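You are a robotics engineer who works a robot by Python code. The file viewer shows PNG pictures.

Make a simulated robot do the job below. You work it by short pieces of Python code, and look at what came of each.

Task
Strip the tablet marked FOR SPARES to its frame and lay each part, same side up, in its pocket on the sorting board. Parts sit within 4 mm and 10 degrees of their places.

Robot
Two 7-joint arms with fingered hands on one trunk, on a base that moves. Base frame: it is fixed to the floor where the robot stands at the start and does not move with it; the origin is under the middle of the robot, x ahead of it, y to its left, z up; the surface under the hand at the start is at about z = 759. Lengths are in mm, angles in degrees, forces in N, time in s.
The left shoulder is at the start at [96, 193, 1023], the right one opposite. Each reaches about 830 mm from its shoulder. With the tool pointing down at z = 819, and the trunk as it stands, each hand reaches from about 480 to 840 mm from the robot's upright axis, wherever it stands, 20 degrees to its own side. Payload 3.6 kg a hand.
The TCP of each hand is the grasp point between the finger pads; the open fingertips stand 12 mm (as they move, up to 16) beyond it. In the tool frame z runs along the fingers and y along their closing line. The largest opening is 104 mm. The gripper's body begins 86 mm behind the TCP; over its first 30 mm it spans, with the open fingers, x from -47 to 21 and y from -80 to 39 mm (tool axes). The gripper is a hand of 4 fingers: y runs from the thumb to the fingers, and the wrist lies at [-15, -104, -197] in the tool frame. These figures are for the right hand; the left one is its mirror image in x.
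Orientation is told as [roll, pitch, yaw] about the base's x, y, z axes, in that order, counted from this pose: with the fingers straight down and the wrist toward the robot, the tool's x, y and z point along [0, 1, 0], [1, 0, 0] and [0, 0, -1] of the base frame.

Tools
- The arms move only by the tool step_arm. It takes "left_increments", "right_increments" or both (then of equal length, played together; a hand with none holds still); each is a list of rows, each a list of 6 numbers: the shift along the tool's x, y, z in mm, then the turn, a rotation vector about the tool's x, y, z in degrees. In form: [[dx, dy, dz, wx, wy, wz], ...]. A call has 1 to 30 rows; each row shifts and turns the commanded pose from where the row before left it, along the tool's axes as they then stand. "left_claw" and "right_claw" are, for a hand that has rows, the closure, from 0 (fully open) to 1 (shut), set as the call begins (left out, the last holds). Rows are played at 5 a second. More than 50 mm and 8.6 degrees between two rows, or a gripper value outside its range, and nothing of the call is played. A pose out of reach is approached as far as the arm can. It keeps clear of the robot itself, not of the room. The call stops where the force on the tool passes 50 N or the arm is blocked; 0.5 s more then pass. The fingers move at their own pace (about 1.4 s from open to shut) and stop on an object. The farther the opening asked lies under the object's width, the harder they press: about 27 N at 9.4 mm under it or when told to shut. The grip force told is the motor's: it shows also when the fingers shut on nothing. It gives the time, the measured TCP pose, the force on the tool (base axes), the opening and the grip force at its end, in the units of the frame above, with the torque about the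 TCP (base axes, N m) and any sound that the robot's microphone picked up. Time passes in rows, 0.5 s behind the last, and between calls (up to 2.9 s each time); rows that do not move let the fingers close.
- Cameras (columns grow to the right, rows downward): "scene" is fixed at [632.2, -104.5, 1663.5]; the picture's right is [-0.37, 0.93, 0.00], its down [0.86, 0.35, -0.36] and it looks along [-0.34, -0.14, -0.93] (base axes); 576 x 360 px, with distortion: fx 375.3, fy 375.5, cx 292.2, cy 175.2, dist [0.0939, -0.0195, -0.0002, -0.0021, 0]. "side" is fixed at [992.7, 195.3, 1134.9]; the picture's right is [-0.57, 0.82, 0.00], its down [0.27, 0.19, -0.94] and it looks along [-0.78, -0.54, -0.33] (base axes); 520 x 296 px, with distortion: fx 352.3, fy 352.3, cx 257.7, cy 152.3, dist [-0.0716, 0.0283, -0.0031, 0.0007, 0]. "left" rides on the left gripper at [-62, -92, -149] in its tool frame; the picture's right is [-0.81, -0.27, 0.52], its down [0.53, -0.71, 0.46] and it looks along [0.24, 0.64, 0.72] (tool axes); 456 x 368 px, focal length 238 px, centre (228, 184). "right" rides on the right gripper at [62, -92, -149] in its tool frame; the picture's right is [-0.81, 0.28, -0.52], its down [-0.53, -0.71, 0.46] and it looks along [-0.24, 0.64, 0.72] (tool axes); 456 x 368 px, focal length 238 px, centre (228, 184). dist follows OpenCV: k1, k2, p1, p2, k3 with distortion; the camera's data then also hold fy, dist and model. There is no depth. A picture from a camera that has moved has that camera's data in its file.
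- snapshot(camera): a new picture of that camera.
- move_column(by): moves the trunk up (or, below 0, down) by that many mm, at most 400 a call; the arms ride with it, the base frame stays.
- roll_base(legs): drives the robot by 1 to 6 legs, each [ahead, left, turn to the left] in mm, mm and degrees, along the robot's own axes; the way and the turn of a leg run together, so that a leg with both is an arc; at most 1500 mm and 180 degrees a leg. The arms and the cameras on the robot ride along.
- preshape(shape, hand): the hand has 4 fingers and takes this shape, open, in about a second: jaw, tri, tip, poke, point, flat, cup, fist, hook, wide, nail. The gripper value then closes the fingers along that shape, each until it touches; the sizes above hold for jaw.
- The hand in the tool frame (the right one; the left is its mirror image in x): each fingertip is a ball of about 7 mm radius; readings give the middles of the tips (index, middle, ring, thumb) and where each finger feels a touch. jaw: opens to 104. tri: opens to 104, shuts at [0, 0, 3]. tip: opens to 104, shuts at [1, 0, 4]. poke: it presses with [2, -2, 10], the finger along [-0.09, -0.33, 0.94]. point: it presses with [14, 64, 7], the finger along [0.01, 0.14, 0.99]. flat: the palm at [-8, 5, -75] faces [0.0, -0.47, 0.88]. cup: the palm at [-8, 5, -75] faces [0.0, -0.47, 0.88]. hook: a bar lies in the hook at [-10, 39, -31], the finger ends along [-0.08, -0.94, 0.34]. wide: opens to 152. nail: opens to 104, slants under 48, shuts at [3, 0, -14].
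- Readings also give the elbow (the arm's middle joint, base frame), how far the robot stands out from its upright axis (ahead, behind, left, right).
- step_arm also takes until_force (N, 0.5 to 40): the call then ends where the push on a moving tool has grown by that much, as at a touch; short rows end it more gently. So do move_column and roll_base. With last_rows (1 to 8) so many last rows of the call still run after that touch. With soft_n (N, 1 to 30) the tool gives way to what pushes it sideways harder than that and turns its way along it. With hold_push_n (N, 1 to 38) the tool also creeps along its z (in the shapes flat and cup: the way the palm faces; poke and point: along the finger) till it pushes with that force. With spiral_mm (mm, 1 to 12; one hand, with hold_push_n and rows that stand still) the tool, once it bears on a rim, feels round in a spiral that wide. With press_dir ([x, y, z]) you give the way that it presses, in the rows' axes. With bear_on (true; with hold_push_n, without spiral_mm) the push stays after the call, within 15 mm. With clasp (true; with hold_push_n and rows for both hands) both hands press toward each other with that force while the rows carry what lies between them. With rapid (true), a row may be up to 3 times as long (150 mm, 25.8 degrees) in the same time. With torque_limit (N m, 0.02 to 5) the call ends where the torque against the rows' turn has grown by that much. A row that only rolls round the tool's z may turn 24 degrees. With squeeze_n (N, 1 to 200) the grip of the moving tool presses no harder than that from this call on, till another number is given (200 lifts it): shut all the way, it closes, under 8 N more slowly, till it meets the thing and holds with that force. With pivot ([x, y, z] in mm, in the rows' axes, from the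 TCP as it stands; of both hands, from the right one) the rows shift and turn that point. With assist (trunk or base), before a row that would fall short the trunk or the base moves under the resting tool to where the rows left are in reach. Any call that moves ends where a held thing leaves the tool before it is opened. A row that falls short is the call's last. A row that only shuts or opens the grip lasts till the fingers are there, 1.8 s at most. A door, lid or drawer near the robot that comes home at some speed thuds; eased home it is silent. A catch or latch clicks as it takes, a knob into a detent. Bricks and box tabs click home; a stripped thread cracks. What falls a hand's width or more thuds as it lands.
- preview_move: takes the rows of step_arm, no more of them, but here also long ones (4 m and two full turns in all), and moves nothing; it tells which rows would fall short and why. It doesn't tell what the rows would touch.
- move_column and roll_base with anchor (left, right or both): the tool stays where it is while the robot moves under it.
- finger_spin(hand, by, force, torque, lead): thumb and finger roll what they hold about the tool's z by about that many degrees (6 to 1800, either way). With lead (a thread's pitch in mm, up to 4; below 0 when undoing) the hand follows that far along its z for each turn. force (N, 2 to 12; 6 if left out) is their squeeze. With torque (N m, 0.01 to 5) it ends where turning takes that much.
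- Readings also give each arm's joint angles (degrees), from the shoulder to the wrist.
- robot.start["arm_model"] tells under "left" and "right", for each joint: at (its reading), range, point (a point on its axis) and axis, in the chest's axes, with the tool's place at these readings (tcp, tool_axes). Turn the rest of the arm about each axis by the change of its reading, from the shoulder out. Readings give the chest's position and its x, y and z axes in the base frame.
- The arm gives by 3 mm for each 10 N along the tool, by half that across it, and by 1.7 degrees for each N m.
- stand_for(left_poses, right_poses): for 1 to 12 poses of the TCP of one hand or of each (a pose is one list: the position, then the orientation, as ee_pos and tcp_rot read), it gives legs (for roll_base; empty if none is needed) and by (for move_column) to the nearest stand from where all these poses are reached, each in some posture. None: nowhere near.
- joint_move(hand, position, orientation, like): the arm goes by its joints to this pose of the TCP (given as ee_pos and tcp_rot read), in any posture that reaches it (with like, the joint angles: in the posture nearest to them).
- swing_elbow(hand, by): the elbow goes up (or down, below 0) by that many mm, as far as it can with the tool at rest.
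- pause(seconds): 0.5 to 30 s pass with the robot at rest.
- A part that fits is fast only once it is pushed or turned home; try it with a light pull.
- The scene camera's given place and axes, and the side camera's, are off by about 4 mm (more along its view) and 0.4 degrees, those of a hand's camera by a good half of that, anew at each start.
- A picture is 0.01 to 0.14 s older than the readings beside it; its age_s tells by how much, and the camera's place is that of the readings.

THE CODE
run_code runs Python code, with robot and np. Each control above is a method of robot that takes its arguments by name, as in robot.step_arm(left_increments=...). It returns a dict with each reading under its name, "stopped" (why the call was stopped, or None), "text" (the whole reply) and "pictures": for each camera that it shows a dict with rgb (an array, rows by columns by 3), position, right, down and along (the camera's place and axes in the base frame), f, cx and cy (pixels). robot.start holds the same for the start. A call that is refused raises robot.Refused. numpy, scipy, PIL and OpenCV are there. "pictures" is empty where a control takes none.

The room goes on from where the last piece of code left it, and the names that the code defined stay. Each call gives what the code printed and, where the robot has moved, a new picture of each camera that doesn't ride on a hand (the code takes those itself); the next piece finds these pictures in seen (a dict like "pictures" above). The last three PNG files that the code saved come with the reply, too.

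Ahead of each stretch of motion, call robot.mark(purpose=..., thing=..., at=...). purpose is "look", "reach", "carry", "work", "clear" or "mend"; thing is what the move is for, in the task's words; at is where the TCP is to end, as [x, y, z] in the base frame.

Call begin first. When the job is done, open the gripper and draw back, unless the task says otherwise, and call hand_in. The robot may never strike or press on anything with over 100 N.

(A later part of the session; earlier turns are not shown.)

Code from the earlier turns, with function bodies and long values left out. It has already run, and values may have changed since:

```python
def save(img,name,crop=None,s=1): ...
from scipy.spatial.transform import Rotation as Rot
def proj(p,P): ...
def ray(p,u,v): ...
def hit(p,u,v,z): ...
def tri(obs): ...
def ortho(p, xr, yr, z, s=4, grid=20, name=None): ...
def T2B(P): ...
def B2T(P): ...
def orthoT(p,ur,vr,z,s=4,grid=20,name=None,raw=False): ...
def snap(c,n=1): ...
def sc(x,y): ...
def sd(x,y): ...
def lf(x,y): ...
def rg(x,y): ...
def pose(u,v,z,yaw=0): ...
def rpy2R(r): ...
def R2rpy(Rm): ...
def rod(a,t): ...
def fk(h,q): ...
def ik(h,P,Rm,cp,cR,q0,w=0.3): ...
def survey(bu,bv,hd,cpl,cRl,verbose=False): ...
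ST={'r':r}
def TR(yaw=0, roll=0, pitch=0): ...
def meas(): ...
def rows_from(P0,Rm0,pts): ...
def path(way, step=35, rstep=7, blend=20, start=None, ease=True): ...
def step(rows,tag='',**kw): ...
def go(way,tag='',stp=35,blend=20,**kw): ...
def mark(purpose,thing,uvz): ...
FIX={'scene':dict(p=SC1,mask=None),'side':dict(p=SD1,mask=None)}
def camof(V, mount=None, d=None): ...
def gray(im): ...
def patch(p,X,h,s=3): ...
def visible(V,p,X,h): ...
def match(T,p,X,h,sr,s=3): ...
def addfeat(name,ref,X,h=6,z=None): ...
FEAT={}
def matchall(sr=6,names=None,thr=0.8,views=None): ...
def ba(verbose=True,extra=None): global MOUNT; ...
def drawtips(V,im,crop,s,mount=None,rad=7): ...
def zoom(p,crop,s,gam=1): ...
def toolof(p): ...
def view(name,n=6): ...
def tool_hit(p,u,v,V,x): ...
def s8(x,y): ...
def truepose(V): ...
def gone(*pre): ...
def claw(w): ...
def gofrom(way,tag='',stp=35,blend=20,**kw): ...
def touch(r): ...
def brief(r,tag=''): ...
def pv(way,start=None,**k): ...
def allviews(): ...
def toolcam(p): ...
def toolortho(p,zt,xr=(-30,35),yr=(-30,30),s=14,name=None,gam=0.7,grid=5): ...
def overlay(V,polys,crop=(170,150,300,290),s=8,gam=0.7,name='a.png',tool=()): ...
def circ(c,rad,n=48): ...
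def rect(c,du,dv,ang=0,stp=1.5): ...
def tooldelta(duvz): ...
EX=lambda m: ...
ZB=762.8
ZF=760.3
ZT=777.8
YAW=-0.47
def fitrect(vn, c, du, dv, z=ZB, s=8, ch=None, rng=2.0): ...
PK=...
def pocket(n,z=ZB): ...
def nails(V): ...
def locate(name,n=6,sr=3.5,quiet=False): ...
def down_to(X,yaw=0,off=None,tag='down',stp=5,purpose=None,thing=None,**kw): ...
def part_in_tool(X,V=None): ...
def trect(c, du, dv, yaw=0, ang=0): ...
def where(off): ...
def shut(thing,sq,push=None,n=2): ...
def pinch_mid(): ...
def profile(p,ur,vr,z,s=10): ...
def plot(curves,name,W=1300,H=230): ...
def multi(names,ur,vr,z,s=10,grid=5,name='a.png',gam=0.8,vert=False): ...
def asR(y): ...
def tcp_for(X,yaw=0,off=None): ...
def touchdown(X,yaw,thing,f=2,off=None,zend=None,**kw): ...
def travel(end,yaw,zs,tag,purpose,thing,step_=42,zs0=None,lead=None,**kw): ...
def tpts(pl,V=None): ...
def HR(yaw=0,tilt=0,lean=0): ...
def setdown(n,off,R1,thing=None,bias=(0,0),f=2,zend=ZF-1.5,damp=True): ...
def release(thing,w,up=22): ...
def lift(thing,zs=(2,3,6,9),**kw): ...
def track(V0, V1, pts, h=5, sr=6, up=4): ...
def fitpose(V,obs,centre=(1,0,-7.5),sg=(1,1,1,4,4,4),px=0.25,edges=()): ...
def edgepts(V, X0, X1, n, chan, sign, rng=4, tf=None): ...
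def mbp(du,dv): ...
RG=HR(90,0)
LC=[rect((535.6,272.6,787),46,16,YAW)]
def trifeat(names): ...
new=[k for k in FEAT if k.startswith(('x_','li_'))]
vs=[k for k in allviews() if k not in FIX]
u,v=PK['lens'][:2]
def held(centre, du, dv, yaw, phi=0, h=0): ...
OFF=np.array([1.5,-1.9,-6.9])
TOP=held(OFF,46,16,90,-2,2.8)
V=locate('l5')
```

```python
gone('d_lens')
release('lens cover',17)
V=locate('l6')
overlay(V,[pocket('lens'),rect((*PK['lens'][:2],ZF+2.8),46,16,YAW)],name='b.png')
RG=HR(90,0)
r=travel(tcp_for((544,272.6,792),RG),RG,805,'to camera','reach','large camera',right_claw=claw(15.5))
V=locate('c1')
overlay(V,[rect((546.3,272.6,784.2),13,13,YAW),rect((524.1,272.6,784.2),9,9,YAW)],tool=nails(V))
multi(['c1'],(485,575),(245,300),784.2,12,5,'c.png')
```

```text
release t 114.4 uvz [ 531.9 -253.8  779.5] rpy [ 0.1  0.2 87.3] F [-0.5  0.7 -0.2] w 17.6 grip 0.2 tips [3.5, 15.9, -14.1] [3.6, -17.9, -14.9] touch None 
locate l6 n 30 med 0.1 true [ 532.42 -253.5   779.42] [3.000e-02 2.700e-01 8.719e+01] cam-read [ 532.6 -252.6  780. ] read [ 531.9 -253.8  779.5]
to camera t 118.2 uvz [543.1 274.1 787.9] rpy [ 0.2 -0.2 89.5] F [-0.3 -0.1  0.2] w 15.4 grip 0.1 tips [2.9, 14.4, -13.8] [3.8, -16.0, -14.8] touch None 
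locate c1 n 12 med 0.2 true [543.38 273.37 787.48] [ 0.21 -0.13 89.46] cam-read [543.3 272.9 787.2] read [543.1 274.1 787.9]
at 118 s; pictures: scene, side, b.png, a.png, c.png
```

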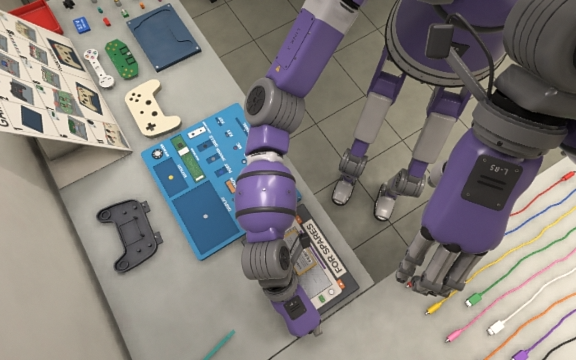

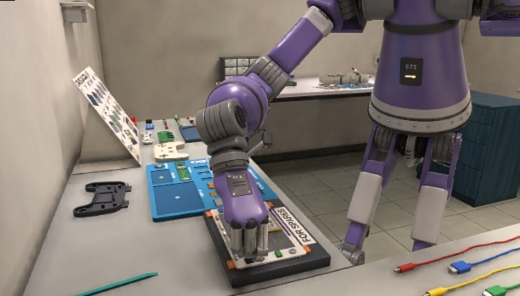

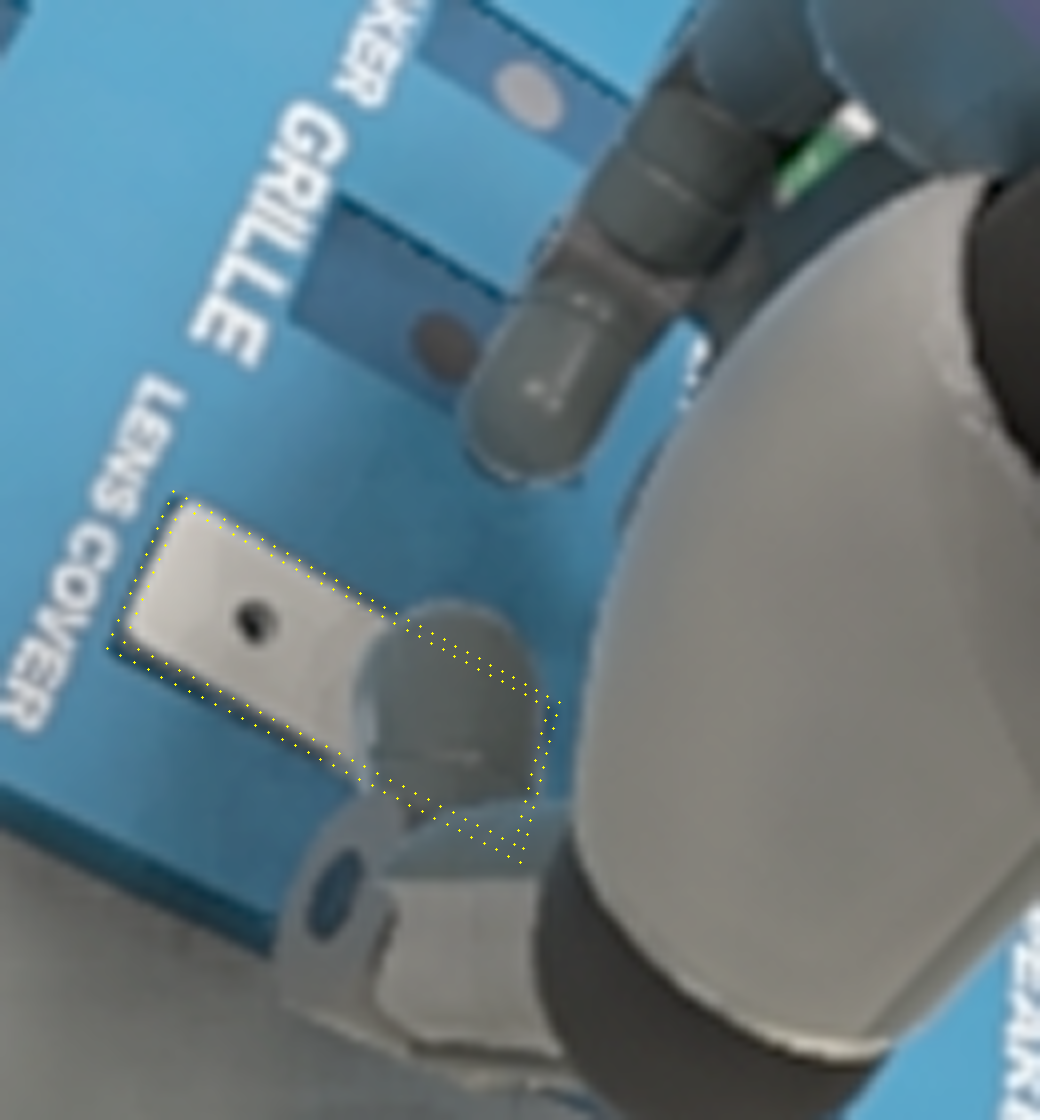

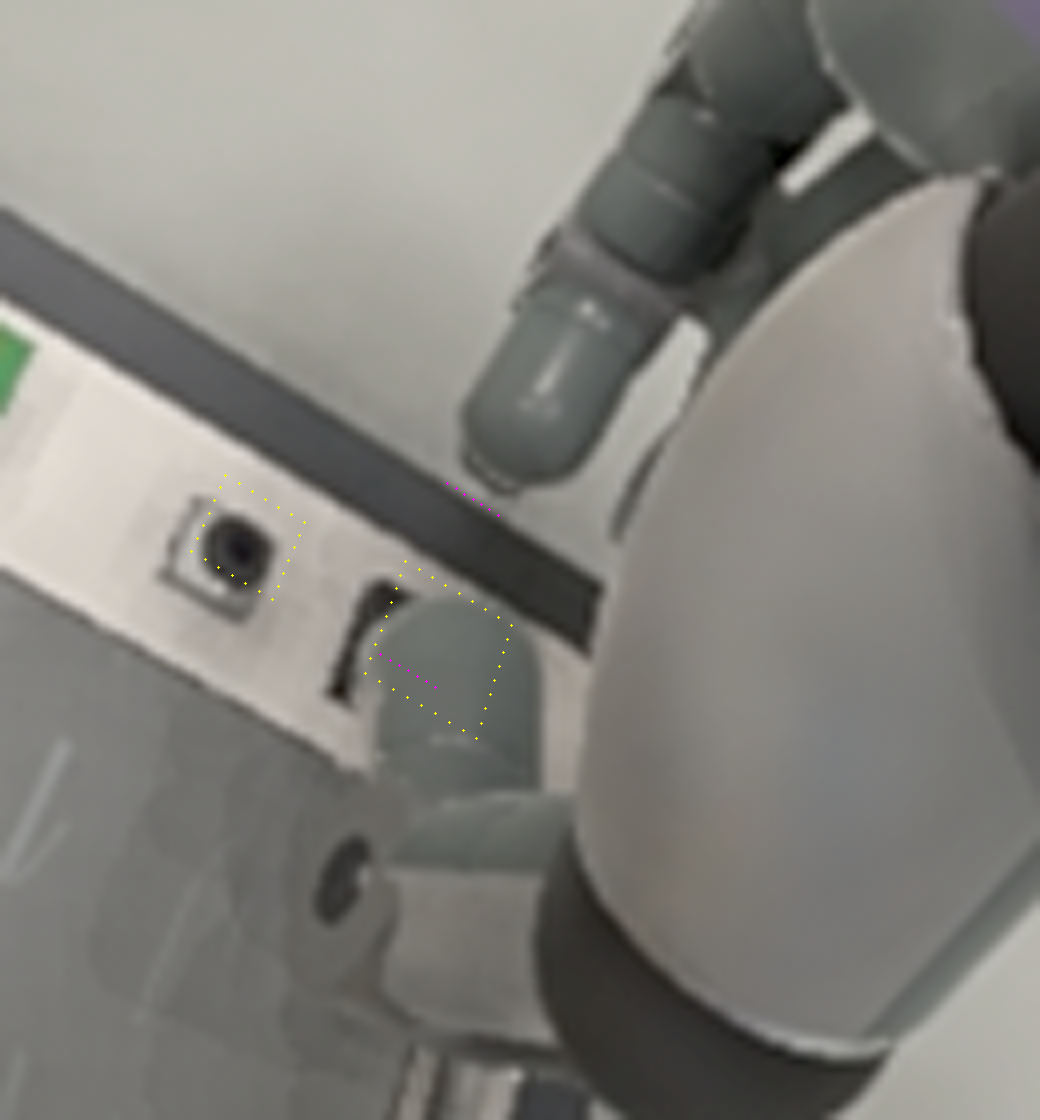

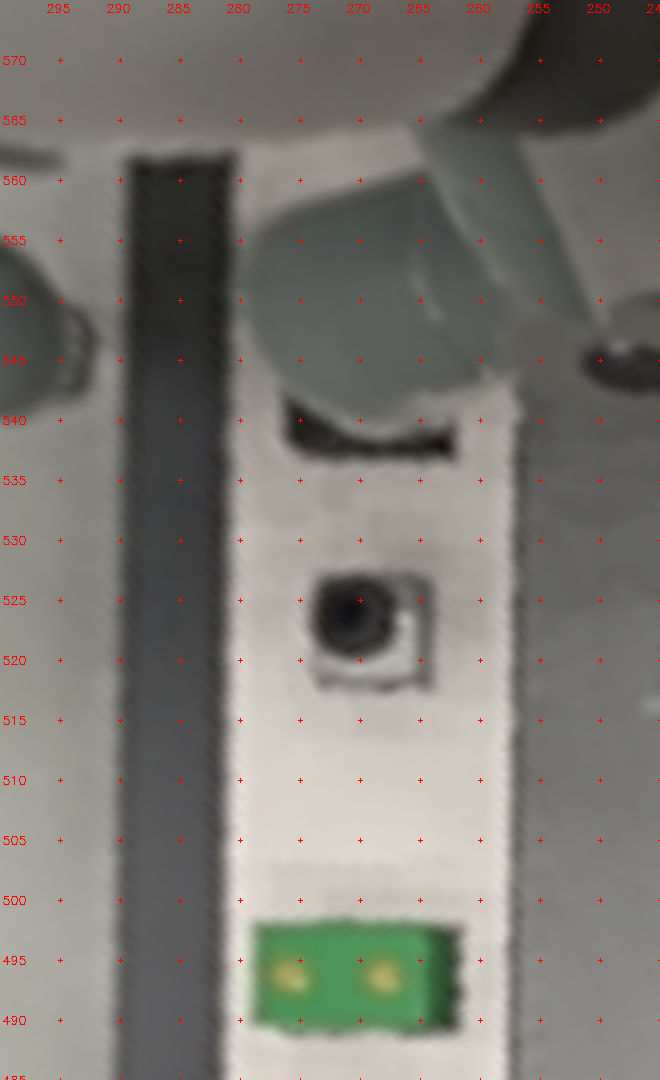

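```python
def pm(x=1.5): q=pinch_mid(); q[0]=x; return q
def grab(X,R1,thing,tag,sq=10,zend=None,x=1.5,push=None,zok=1.5,n=3):
    r=touchdown(X,R1,thing,off=pm(x),zend=zend)
    V=locate(tag+'a'); V['skip']=True; c=where(pm(x)); print('pinch at',c)
    if touch(r): print('touches',[where(t) for t in touch(r) if t])
    if abs(c[2]-X[2])>zok or np.abs(c[:2]-X[:2]).max()>1.7: print('NOT SHUT'); return r,V
    r=shut(thing,sq,push=push,n=n)
    V=locate(tag+'b'); V['skip']=True
    if touch(r): print('touches',[where(t) for t in touch(r) if t])
    return r,V
C1=rect((545.8,272.2,780.8),13,13,YAW)
r,V=grab((545.8,272.2,ZT+0.5),RG,'large camera','c2')
overlay(V,[C1],tool=nails(V),crop=(195,180,275,270),s=12)
```

```text
touch t 120.7 uvz [549.2 273.1 769.4] rpy [ 0.1 -0.2 89.9] F [0.4 0.2 0.5] w 15.4 grip 0.0 tips [2.9, 14.4, -13.8] [3.8, -16.0, -14.8] touch None STOP stopped in row 10 (right hand): the force on the tool changed by as much as was asked; the commanded pose now 
locate c2a n 11 med 0.21 true [548.83 273.1  769.95] [ 0.14 -0.26 89.94] cam-read [549.1 272.  769.7] read [549.2 273.1 769.4]
pinch at [547.35 272.27 776.95]
shut t 122.4 uvz [549.  274.4 770.3] rpy [ 0.  -0.2 89.9] F [1.3 1.3 1.1] w 7.5 grip 9.9 tips [5.1, 10.0, -13.4] [2.8, -13.2, -15.0] touch [[1.6, 4.9, -7.7], None, None, [0.9, -8.3, -7.3]] 
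    {'left_mean force': [-0.07, 0.09, 0.09], 'right_mean force': [0.01, -0.16, 0.84]}
locate c2b n 11 med 0.25 true [549.53 273.27 770.29] [ 0.2  -0.26 89.91] cam-read [548.7 273.3 770.6] read [549.  274.4 770.3]
touches [array([547.96, 278.14, 778.02]), array([548.64, 264.94, 777.56])]
at 122 s; pictures: scene, side, a.png
```

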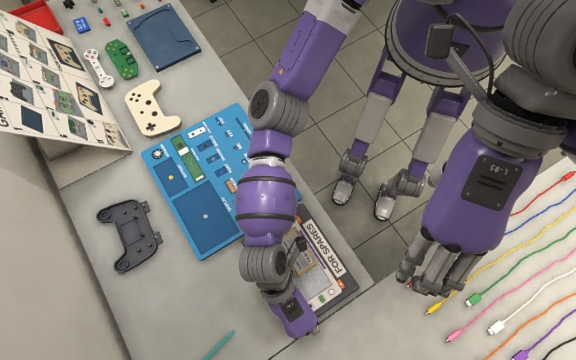

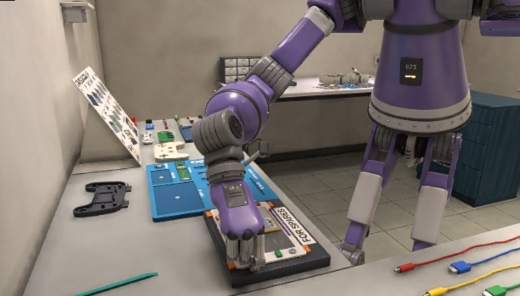

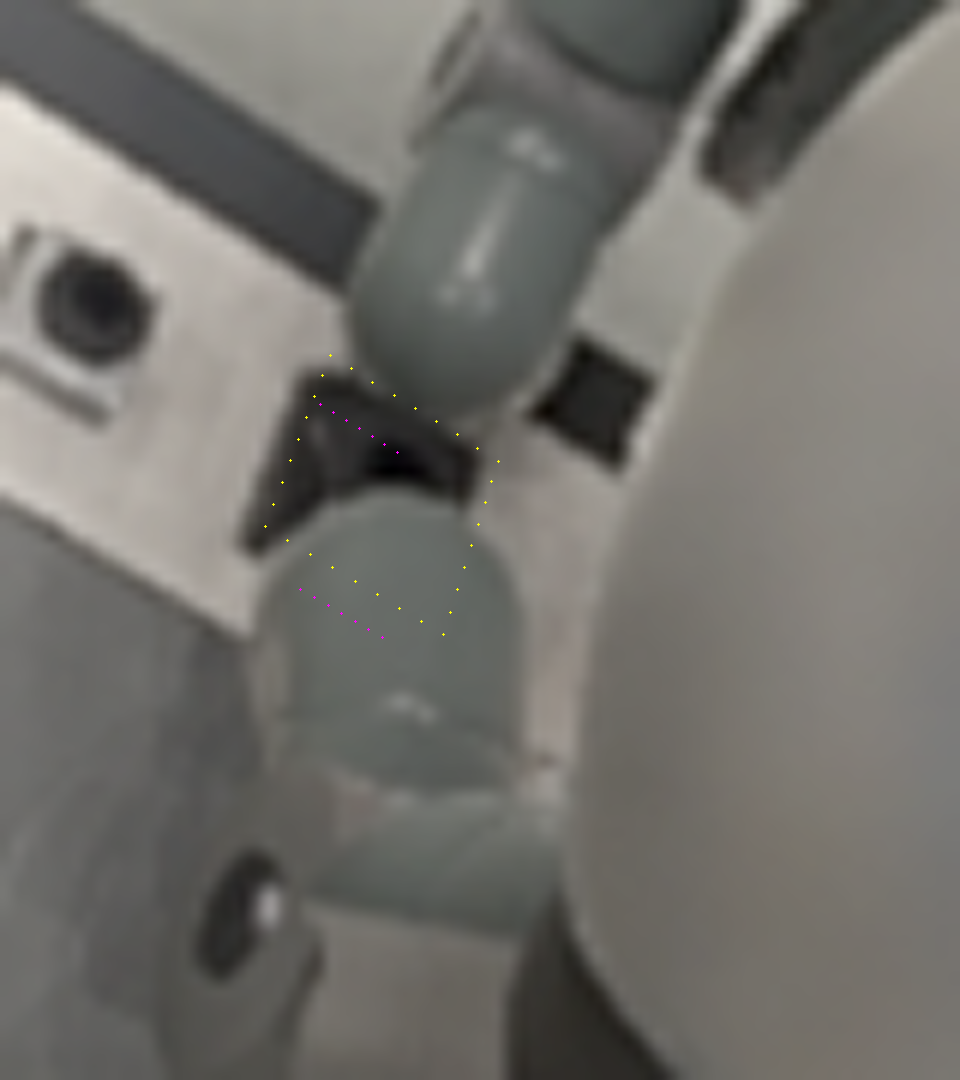

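```python
def carry(n,off,R1,thing,tag,zs=797,zs0=801,h=4.5,lead=(2,3,6,9),**kw):
    u,v=PK[n][:2]
    r=travel(tcp_for((u,v,ZB+h),R1,off),R1,zs,'carry','carry',thing,zs0=zs0,lead=[tooldelta((0,0,z)) for z in lead],**kw)
    V=locate(tag); print(where(off),PK[n]); return r,V
OFF=part_in_tool((545.4,271.9,ZT)); print(OFF); TOP=held(OFF,13,13,90,0,1.8)
overlay(V,[],tool=[TOP],crop=(195,180,275,270),s=12,name='b.png')
r,V=carry('cam1',OFF,RG,'large camera','c3')
overlay(V,[pocket('cam1')],tool=[TOP],crop=(195,180,275,270),s=12)
toolortho(V['p'],OFF[2]-1.8,(-15,22),(-18,18),24,name='c.png')
```

```text
[ 4.15271471 -1.34017313 -7.49926533]
carry t 125.5 uvz [475.3  25.1 761. ] rpy [-0.2  0.4 89.4] F [ 0.1  0.8 -0.6] w 7.0 grip 9.9 tips [2.9, 9.3, -12.7] [2.3, -12.4, -15.0] touch [[-0.8, 5.4, -6.9], None, None, [-0.8, -7.4, -7.4]] 
locate c3 n 24 med 0.11 true [475.33  25.18 760.41] [-0.16  0.31 89.37] cam-read [474.5  25.7 760.2] read [475.3  25.1 761. ]
[471.14  23.93 767.91] (470.7, 23.5, 15.6, 15.6)
at 125 s; pictures: scene, side, b.png, a.png, c.png
```

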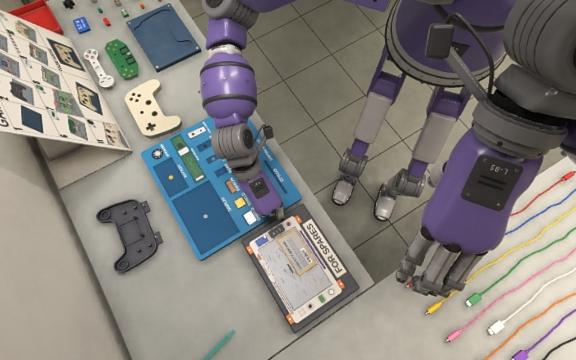

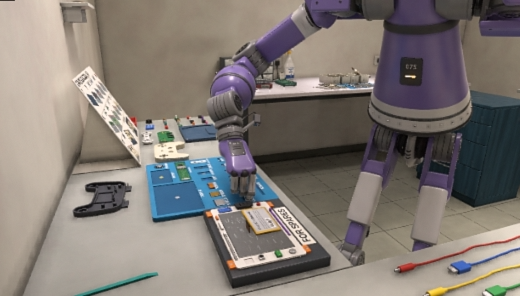

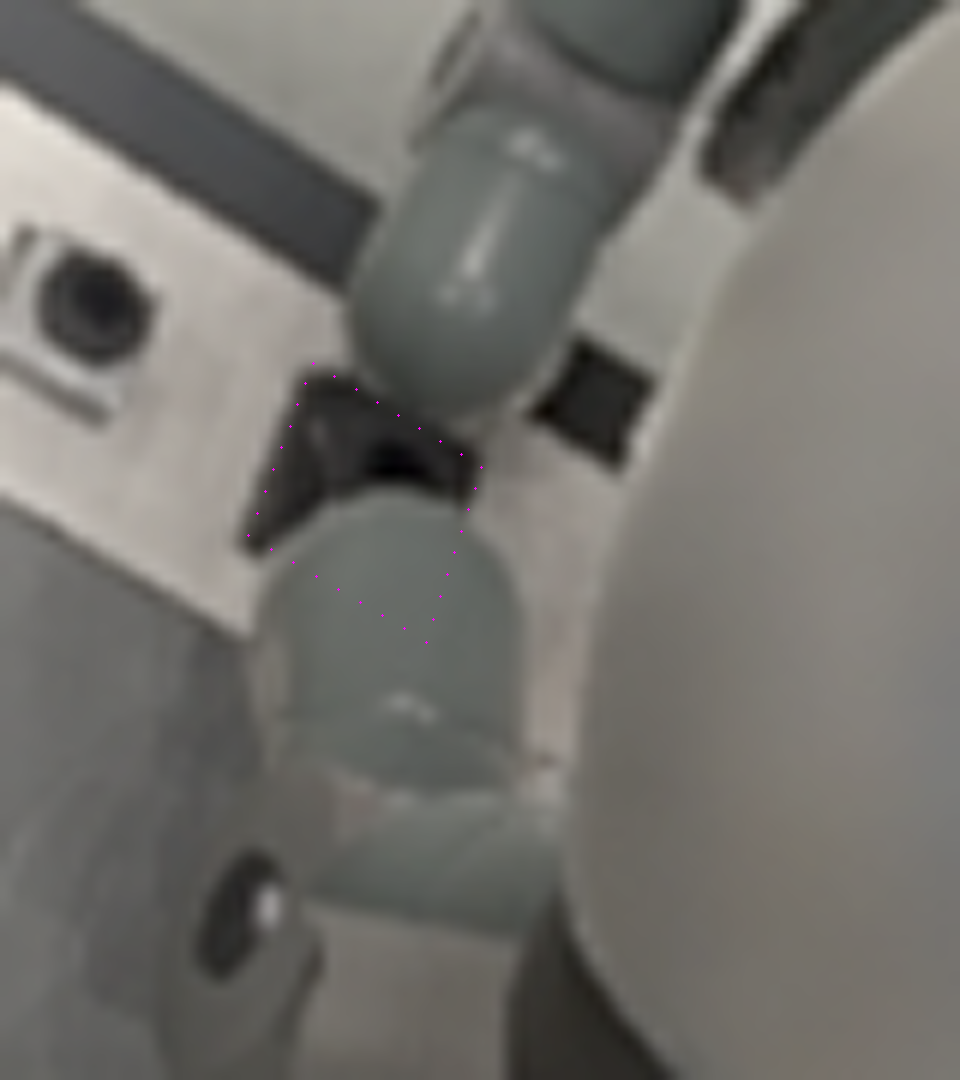

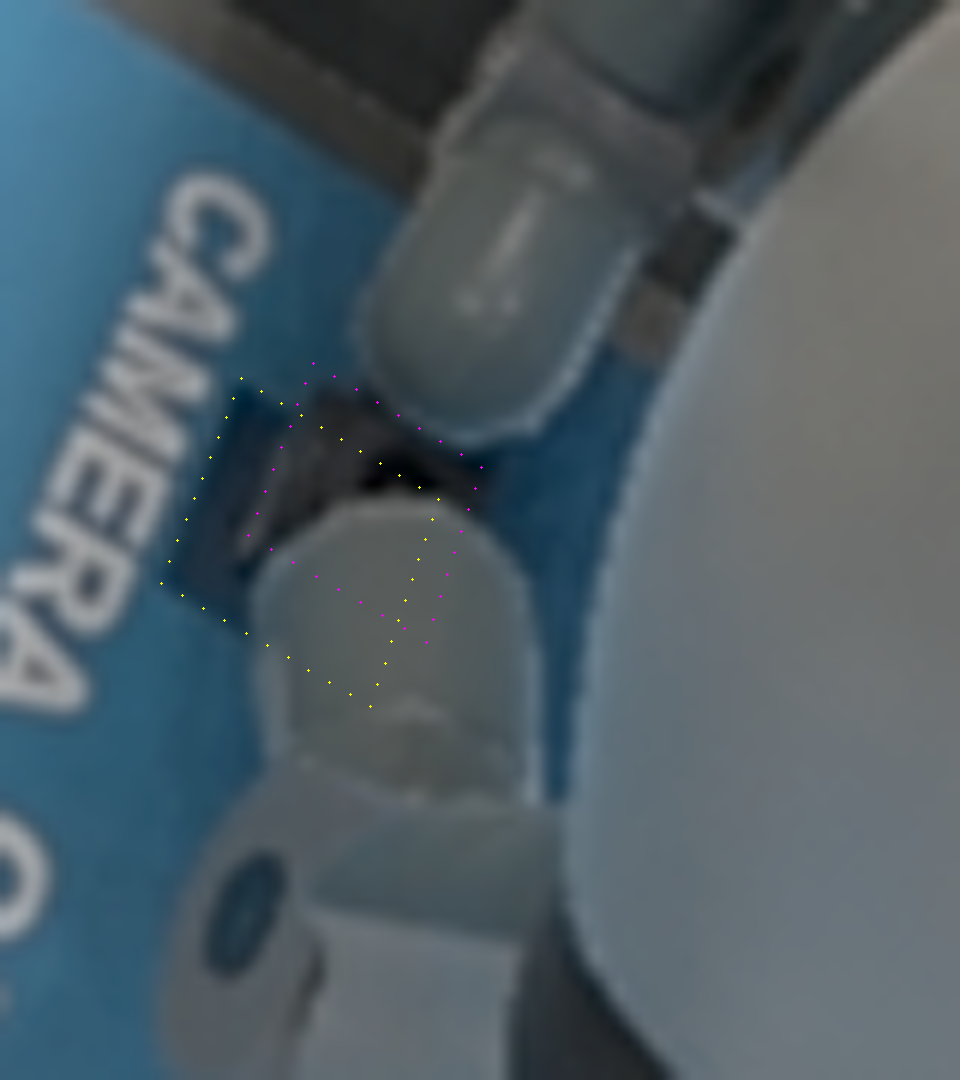

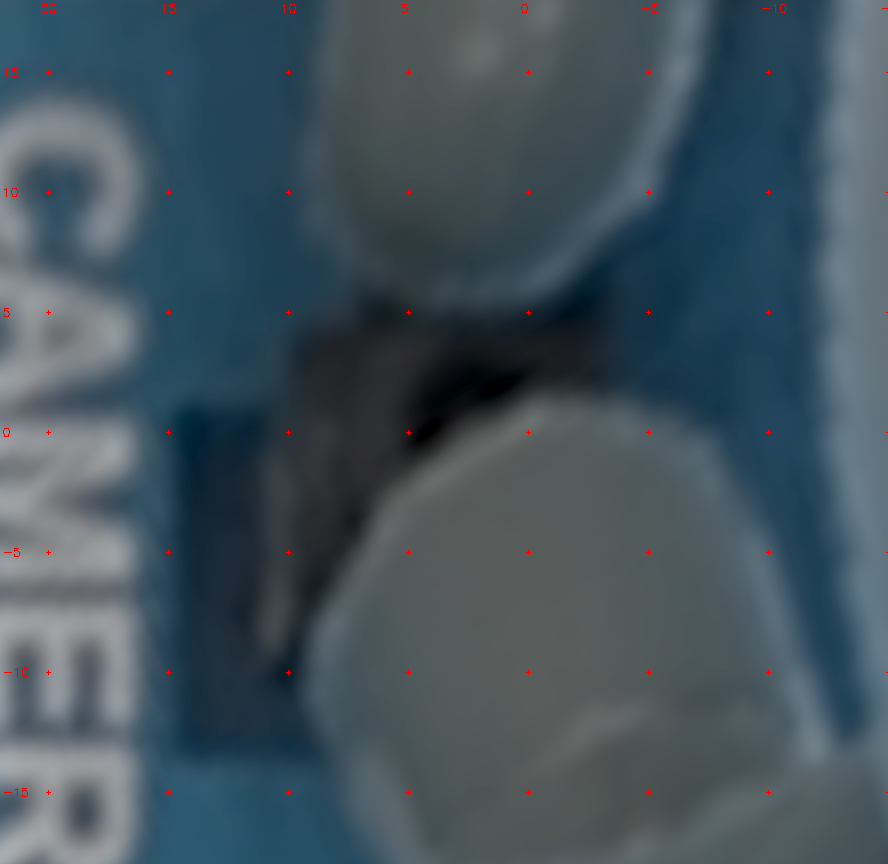

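```python
OFF=np.array([3.1,-1.2,-6.8]); TOP=held(OFF,13,13,90,0,1.8)
r=setdown('cam1',OFF,RG,'large camera')
V=locate('c4'); V['skip']=True; print(where(OFF),PK['cam1'])
overlay(V,[pocket('cam1')],tool=[TOP],crop=(195,180,275,270),s=12)
```

```text
set t 127.4 uvz [473.1  24.9 755.9] rpy [-0.4 -0.1 89.4] F [-0.5  0.4  0.9] w 7.1 grip 10.2 tips [2.9, 9.3, -12.7] [2.5, -12.5, -15.3] touch [[0.3, 4.8, -8.0], None, None, [-1.7, -8.3, -7.8]] STOP stopped in row 7 (right hand): the force on the tool changed by as much as was asked; the commanded pose now l
locate c4 n 21 med 0.15 true [472.71  24.68 755.08] [-4.400e-01 -6.000e-02  8.938e+01] cam-read [472.3  25.  754.8] read [473.1  24.9 755.9]
[469.55  23.51 761.85] (470.7, 23.5, 15.6, 15.6)
at 127 s; pictures: scene, side, a.png
```

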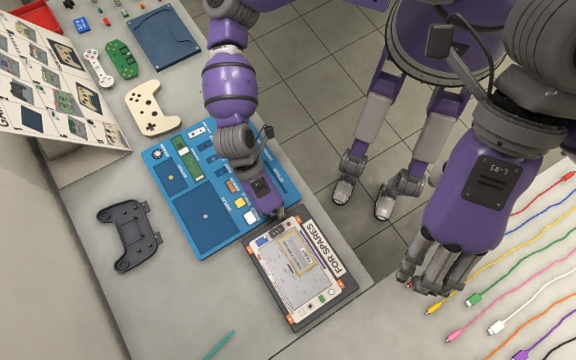

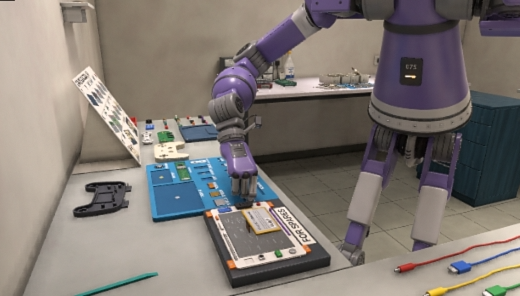

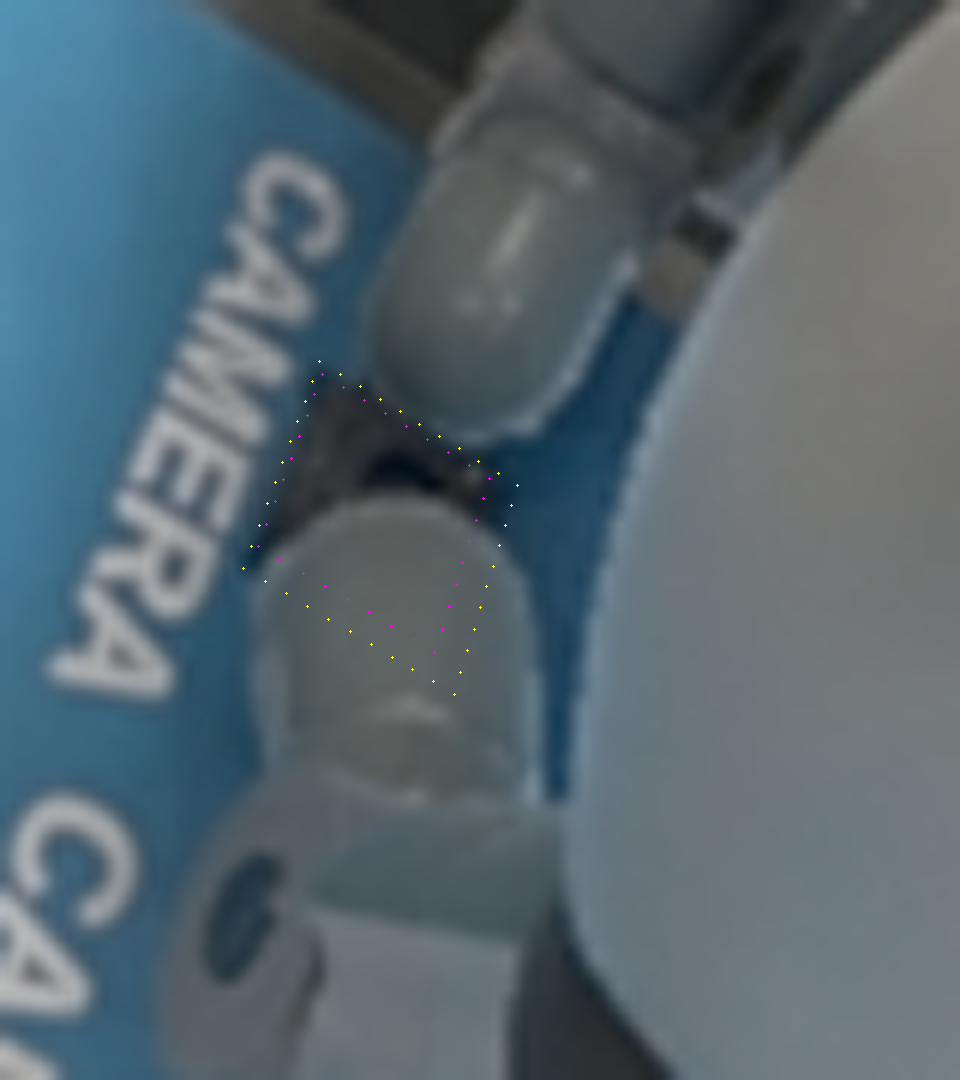

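```python
def nudge(n,off,tag,gain=0.9,dz=0):
    e=np.array(PK[n][:2])-where(off)[:2]
    r=step([tooldelta((e[0]*gain,e[1]*gain,dz))],'nudge')
    V=locate(tag); V['skip']=True; print(where(off),PK[n]); return V
V=nudge('cam1',OFF,'c5')
overlay(V,[pocket('cam1')],tool=[TOP],crop=(195,180,275,270),s=12)
```

```text
nudge t 127.8 uvz [473.6  25.5 755.9] rpy [-0.5  0.  89.4] F [-1.3  1.1  0.2] w 7.1 grip 10.1 tips [2.9, 9.3, -12.7] [2.5, -12.5, -15.3] touch [[0.5, 5.0, -8.3], None, None, [-0.6, -8.4, -8.8]] 
locate c5 n 21 med 0.13 true [473.3   24.3  755.09] [-4.60e-01 -8.00e-02  8.94e+01] cam-read [474.6  24.1 755.2] read [473.6  25.5 755.9]
[470.14  23.12 761.86] (470.7, 23.5, 15.6, 15.6)
at 128 s; pictures: scene, side, a.png
```

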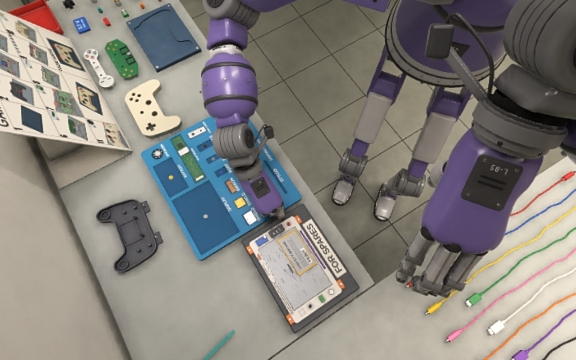

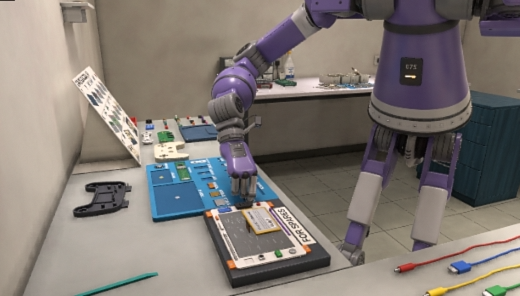

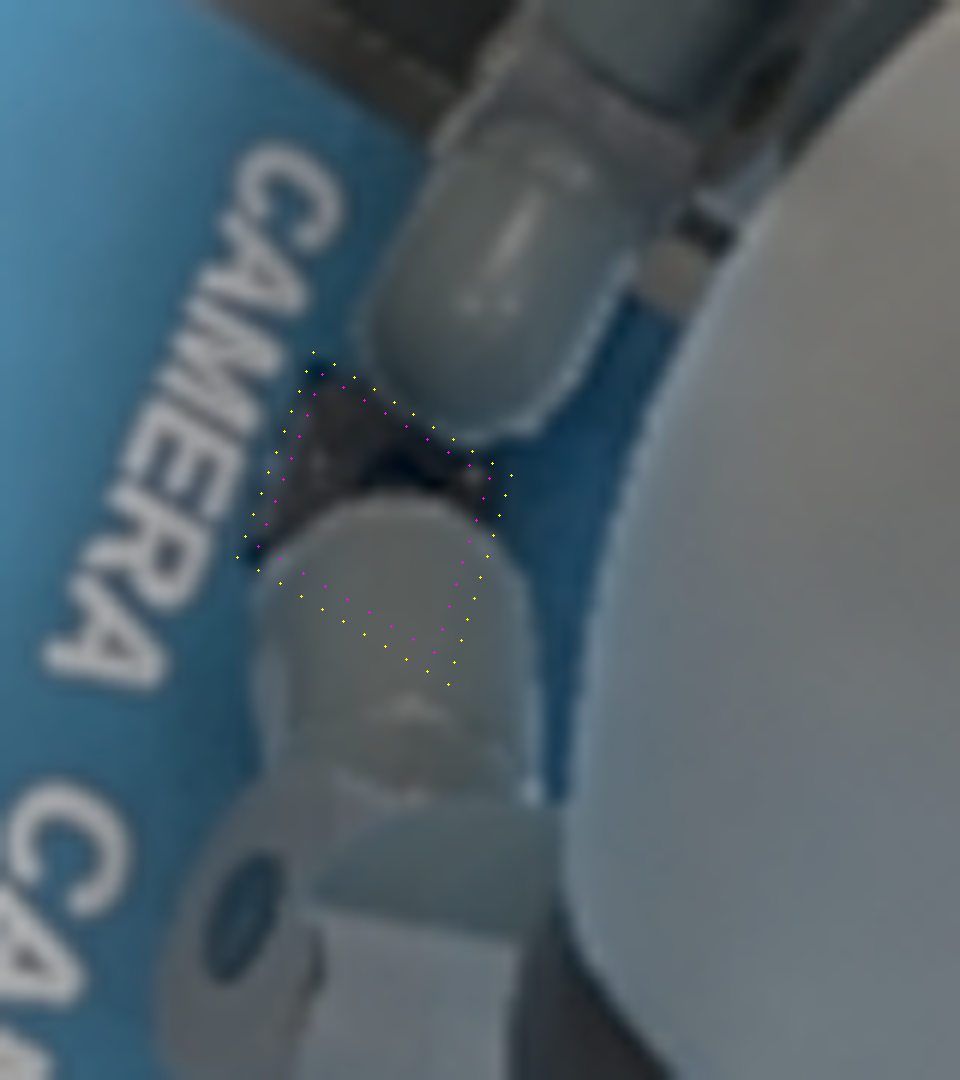

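```python
gone('d_cam1')
release('large camera',12)
V=locate('c6')
overlay(V,[pocket('cam1'),rect((*PK['cam1'][:2],ZF+1.8),13,13,YAW)],crop=(185,190,265,280),s=12,name='b.png')
XC=(523.6,272.1,ZT+0.3)
r=travel(tcp_for((XC[0],XC[1],787),RG,pm()),RG,803,'to camera','reach','small camera',zs0=800)
V=locate('d1')
C2=rect((XC[0],XC[1],780.2),9,9,YAW)
overlay(V,[C2],tool=nails(V),crop=(195,180,275,270),s=12)
multi(['c2a','c1','d1'],(505,545),(255,290),780.2,13,5,'c.png')
```

```text
release t 129.4 uvz [473.8  23.2 779.5] rpy [-0.6  0.1 89.4] F [-0.2 -0.1  0.3] w 11.7 grip 0.0 tips [2.5, 13.4, -12.9] [3.3, -14.1, -14.2] touch None 
locate c6 n 24 med 0.11 true [473.91  23.61 778.64] [-0.54 -0.   89.38] cam-read [474.8  23.7 778.6] read [473.8  23.2 779.5]
to camera t 131.6 uvz [525.6 273.2 779.7] rpy [ 0.3 -0.2 89.6] F [-0.3  0.4 -0.4] w 11.7 grip 0.0 tips [2.5, 13.4, -12.9] [3.3, -14.1, -14.2] touch None 
locate d1 n 15 med 0.14 true [523.87 272.9  779.76] [ 0.47 -0.19 89.61] cam-read [524.1 273.  779.5] read [525.6 273.2 779.7]
at 132 s; pictures: scene, side, b.png, a.png, c.png
```

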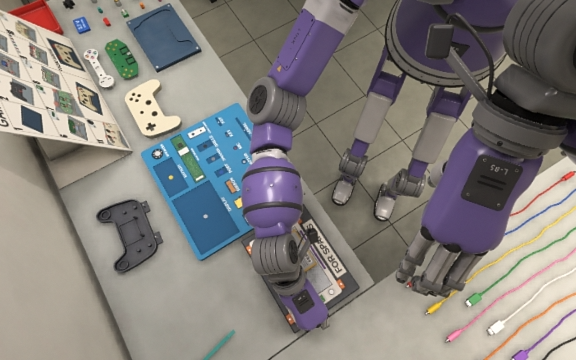

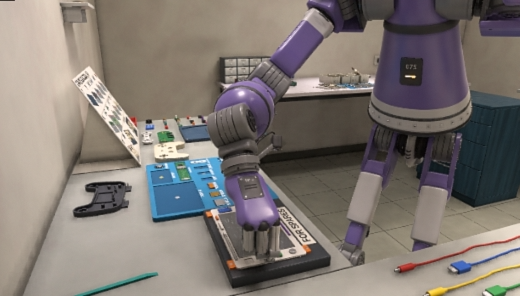

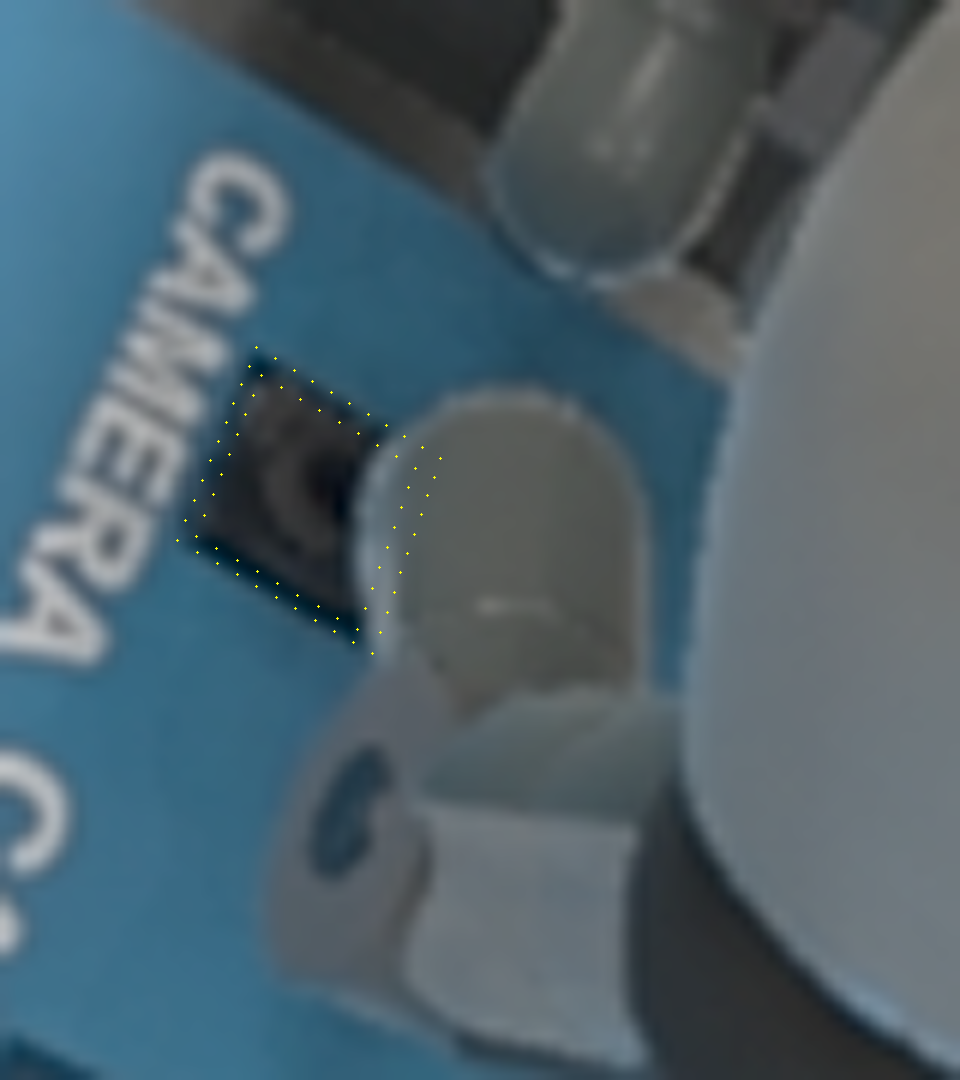

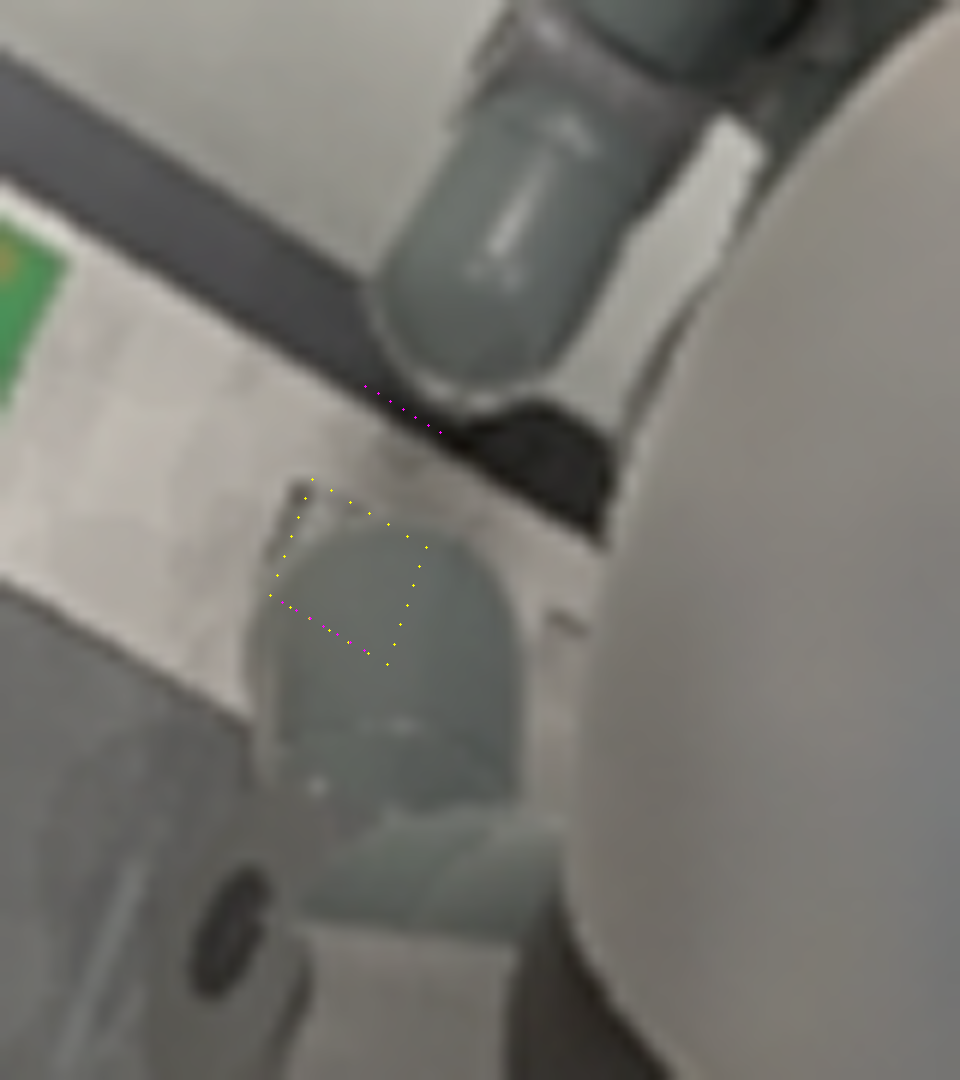

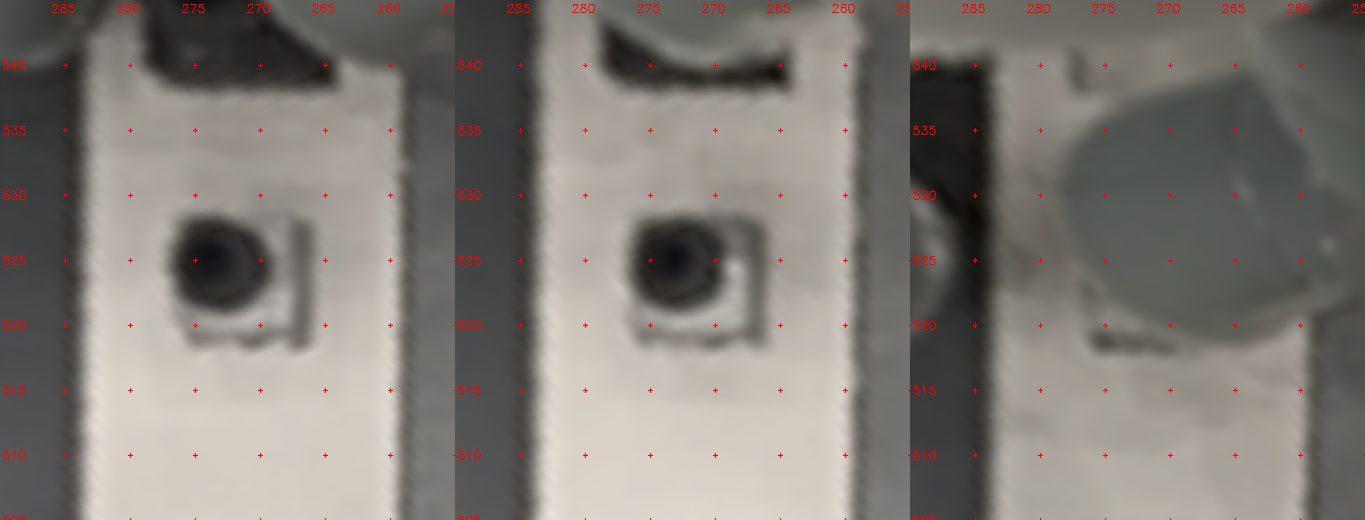

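```python
def keepR(R1):
    Rm0=ST['true'][1]; return Rm0 if np.degrees(Rot.from_matrix(Rm0.T@R1).magnitude())<0.7 else R1
def touchdown(X,yaw,thing,f=2,off=None,zend=None,**kw):
    off=pinch_mid() if off is None else np.asarray(off,float); R1=keepR(asR(yaw)); P0,Rm0=ST['true']
    c=B2T(P0+Rm0@off); err=np.array(X[:2])-c[:2]; cor=err-np.clip(0.4*err,-0.55,0.55); zend=X[2]-2.5 if zend is None else zend
    zs=[c[2]-1.5]
    while zs[-1]>zend+0.01: zs.append(max(zend,zs[-1]-(3 if zs[-1]>X[2]+5.5 else 1.2)))
    pts=[(T2B([*(c[:2]+cor),z])-R1@off,R1) for z in zs]
    mark('reach',thing,B2T(T2B(X)-R1@off))
    return step(rows_from(P0,Rm0,pts),'touch',until_force=f,**kw)
def setdown(n,off,R1,thing=None,bias=(0,0),f=2,zend=ZF-1.5,damp=True):
    u,v=PK[n][:2]; P0,Rm0=ST['true']; R1=keepR(asR(R1)); off=np.asarray(off,float)
    c=B2T(P0+Rm0@off); err=np.array([u+bias[0],v+bias[1]])-c[:2]
    cor=err-np.clip(0.4*err,-0.55,0.55) if damp else err
    zs=list(np.arange(c[2]-0.6,zend,-1.2))
    pts=[(T2B([*(c[:2]+cor),z])-R1@off,R1) for z in zs]
    mark('carry',thing or n,B2T(T2B([u,v,ZF])-R1@off))
    return step(rows_from(P0,Rm0,pts),'set',until_force=f)
XC=(523.8,271.9,ZT); C2=rect((XC[0],XC[1],780.2),9,9,YAW)
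r,V=grab(XC,RG,'small camera','d2',sq=9)
OFF=part_in_tool(XC); print(OFF); TOP=held(OFF,9,9,90,0,2.4)
overlay(V,[C2],tool=nails(V),crop=(195,180,275,270),s=12)
```

```text
touch t 133.9 uvz [524.2 272.8 771.5] rpy [ 0.2 -0.2 89.6] F [ 0.3 -0.   0.7] w 11.8 grip 0.0 tips [2.5, 13.4, -12.9] [2.6, -13.6, -14.5] touch [[7.0, 10.3, -6.3], None, None, None] STOP stopped in row 8 (right hand): the force on the tool changed by as much as was asked; the commanded pose now l
locate d2a n 13 med 0.17 true [524.55 272.63 770.18] [ 0.36 -0.34 89.58] cam-read [524.6 273.3 770.3] read [524.2 272.8 771.5]
pinch at [523.09 272.5  777.19]
touches [array([517.66, 282.94, 776.58])]
shut t 135.6 uvz [524.3 273.1 771.7] rpy [ 0.2 -0.2 89.6] F [0.  0.6 1.4] w 4.3 grip 8.9 tips [3.8, 9.2, -13.2] [1.7, -10.9, -14.9] touch [[0.0, 2.4, -7.9], None, None, [-1.1, -5.9, -7.8]] 
    {'left_mean force': [0.09, -0.06, -0.05], 'right_mean force': [0.66, 0.65, 1.12]}
locate d2b n 13 med 0.15 true [524.64 272.92 770.36] [ 0.37 -0.32 89.57] cam-read [524.7 273.5 770.6] read [524.3 273.1 771.7]
touches [array([524.71, 275.28, 778.27]), array([525.75, 266.97, 778.12])]
[ 0.88325475 -0.98903853 -7.4432572 ]
at 136 s; pictures: scene, side, a.png
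```

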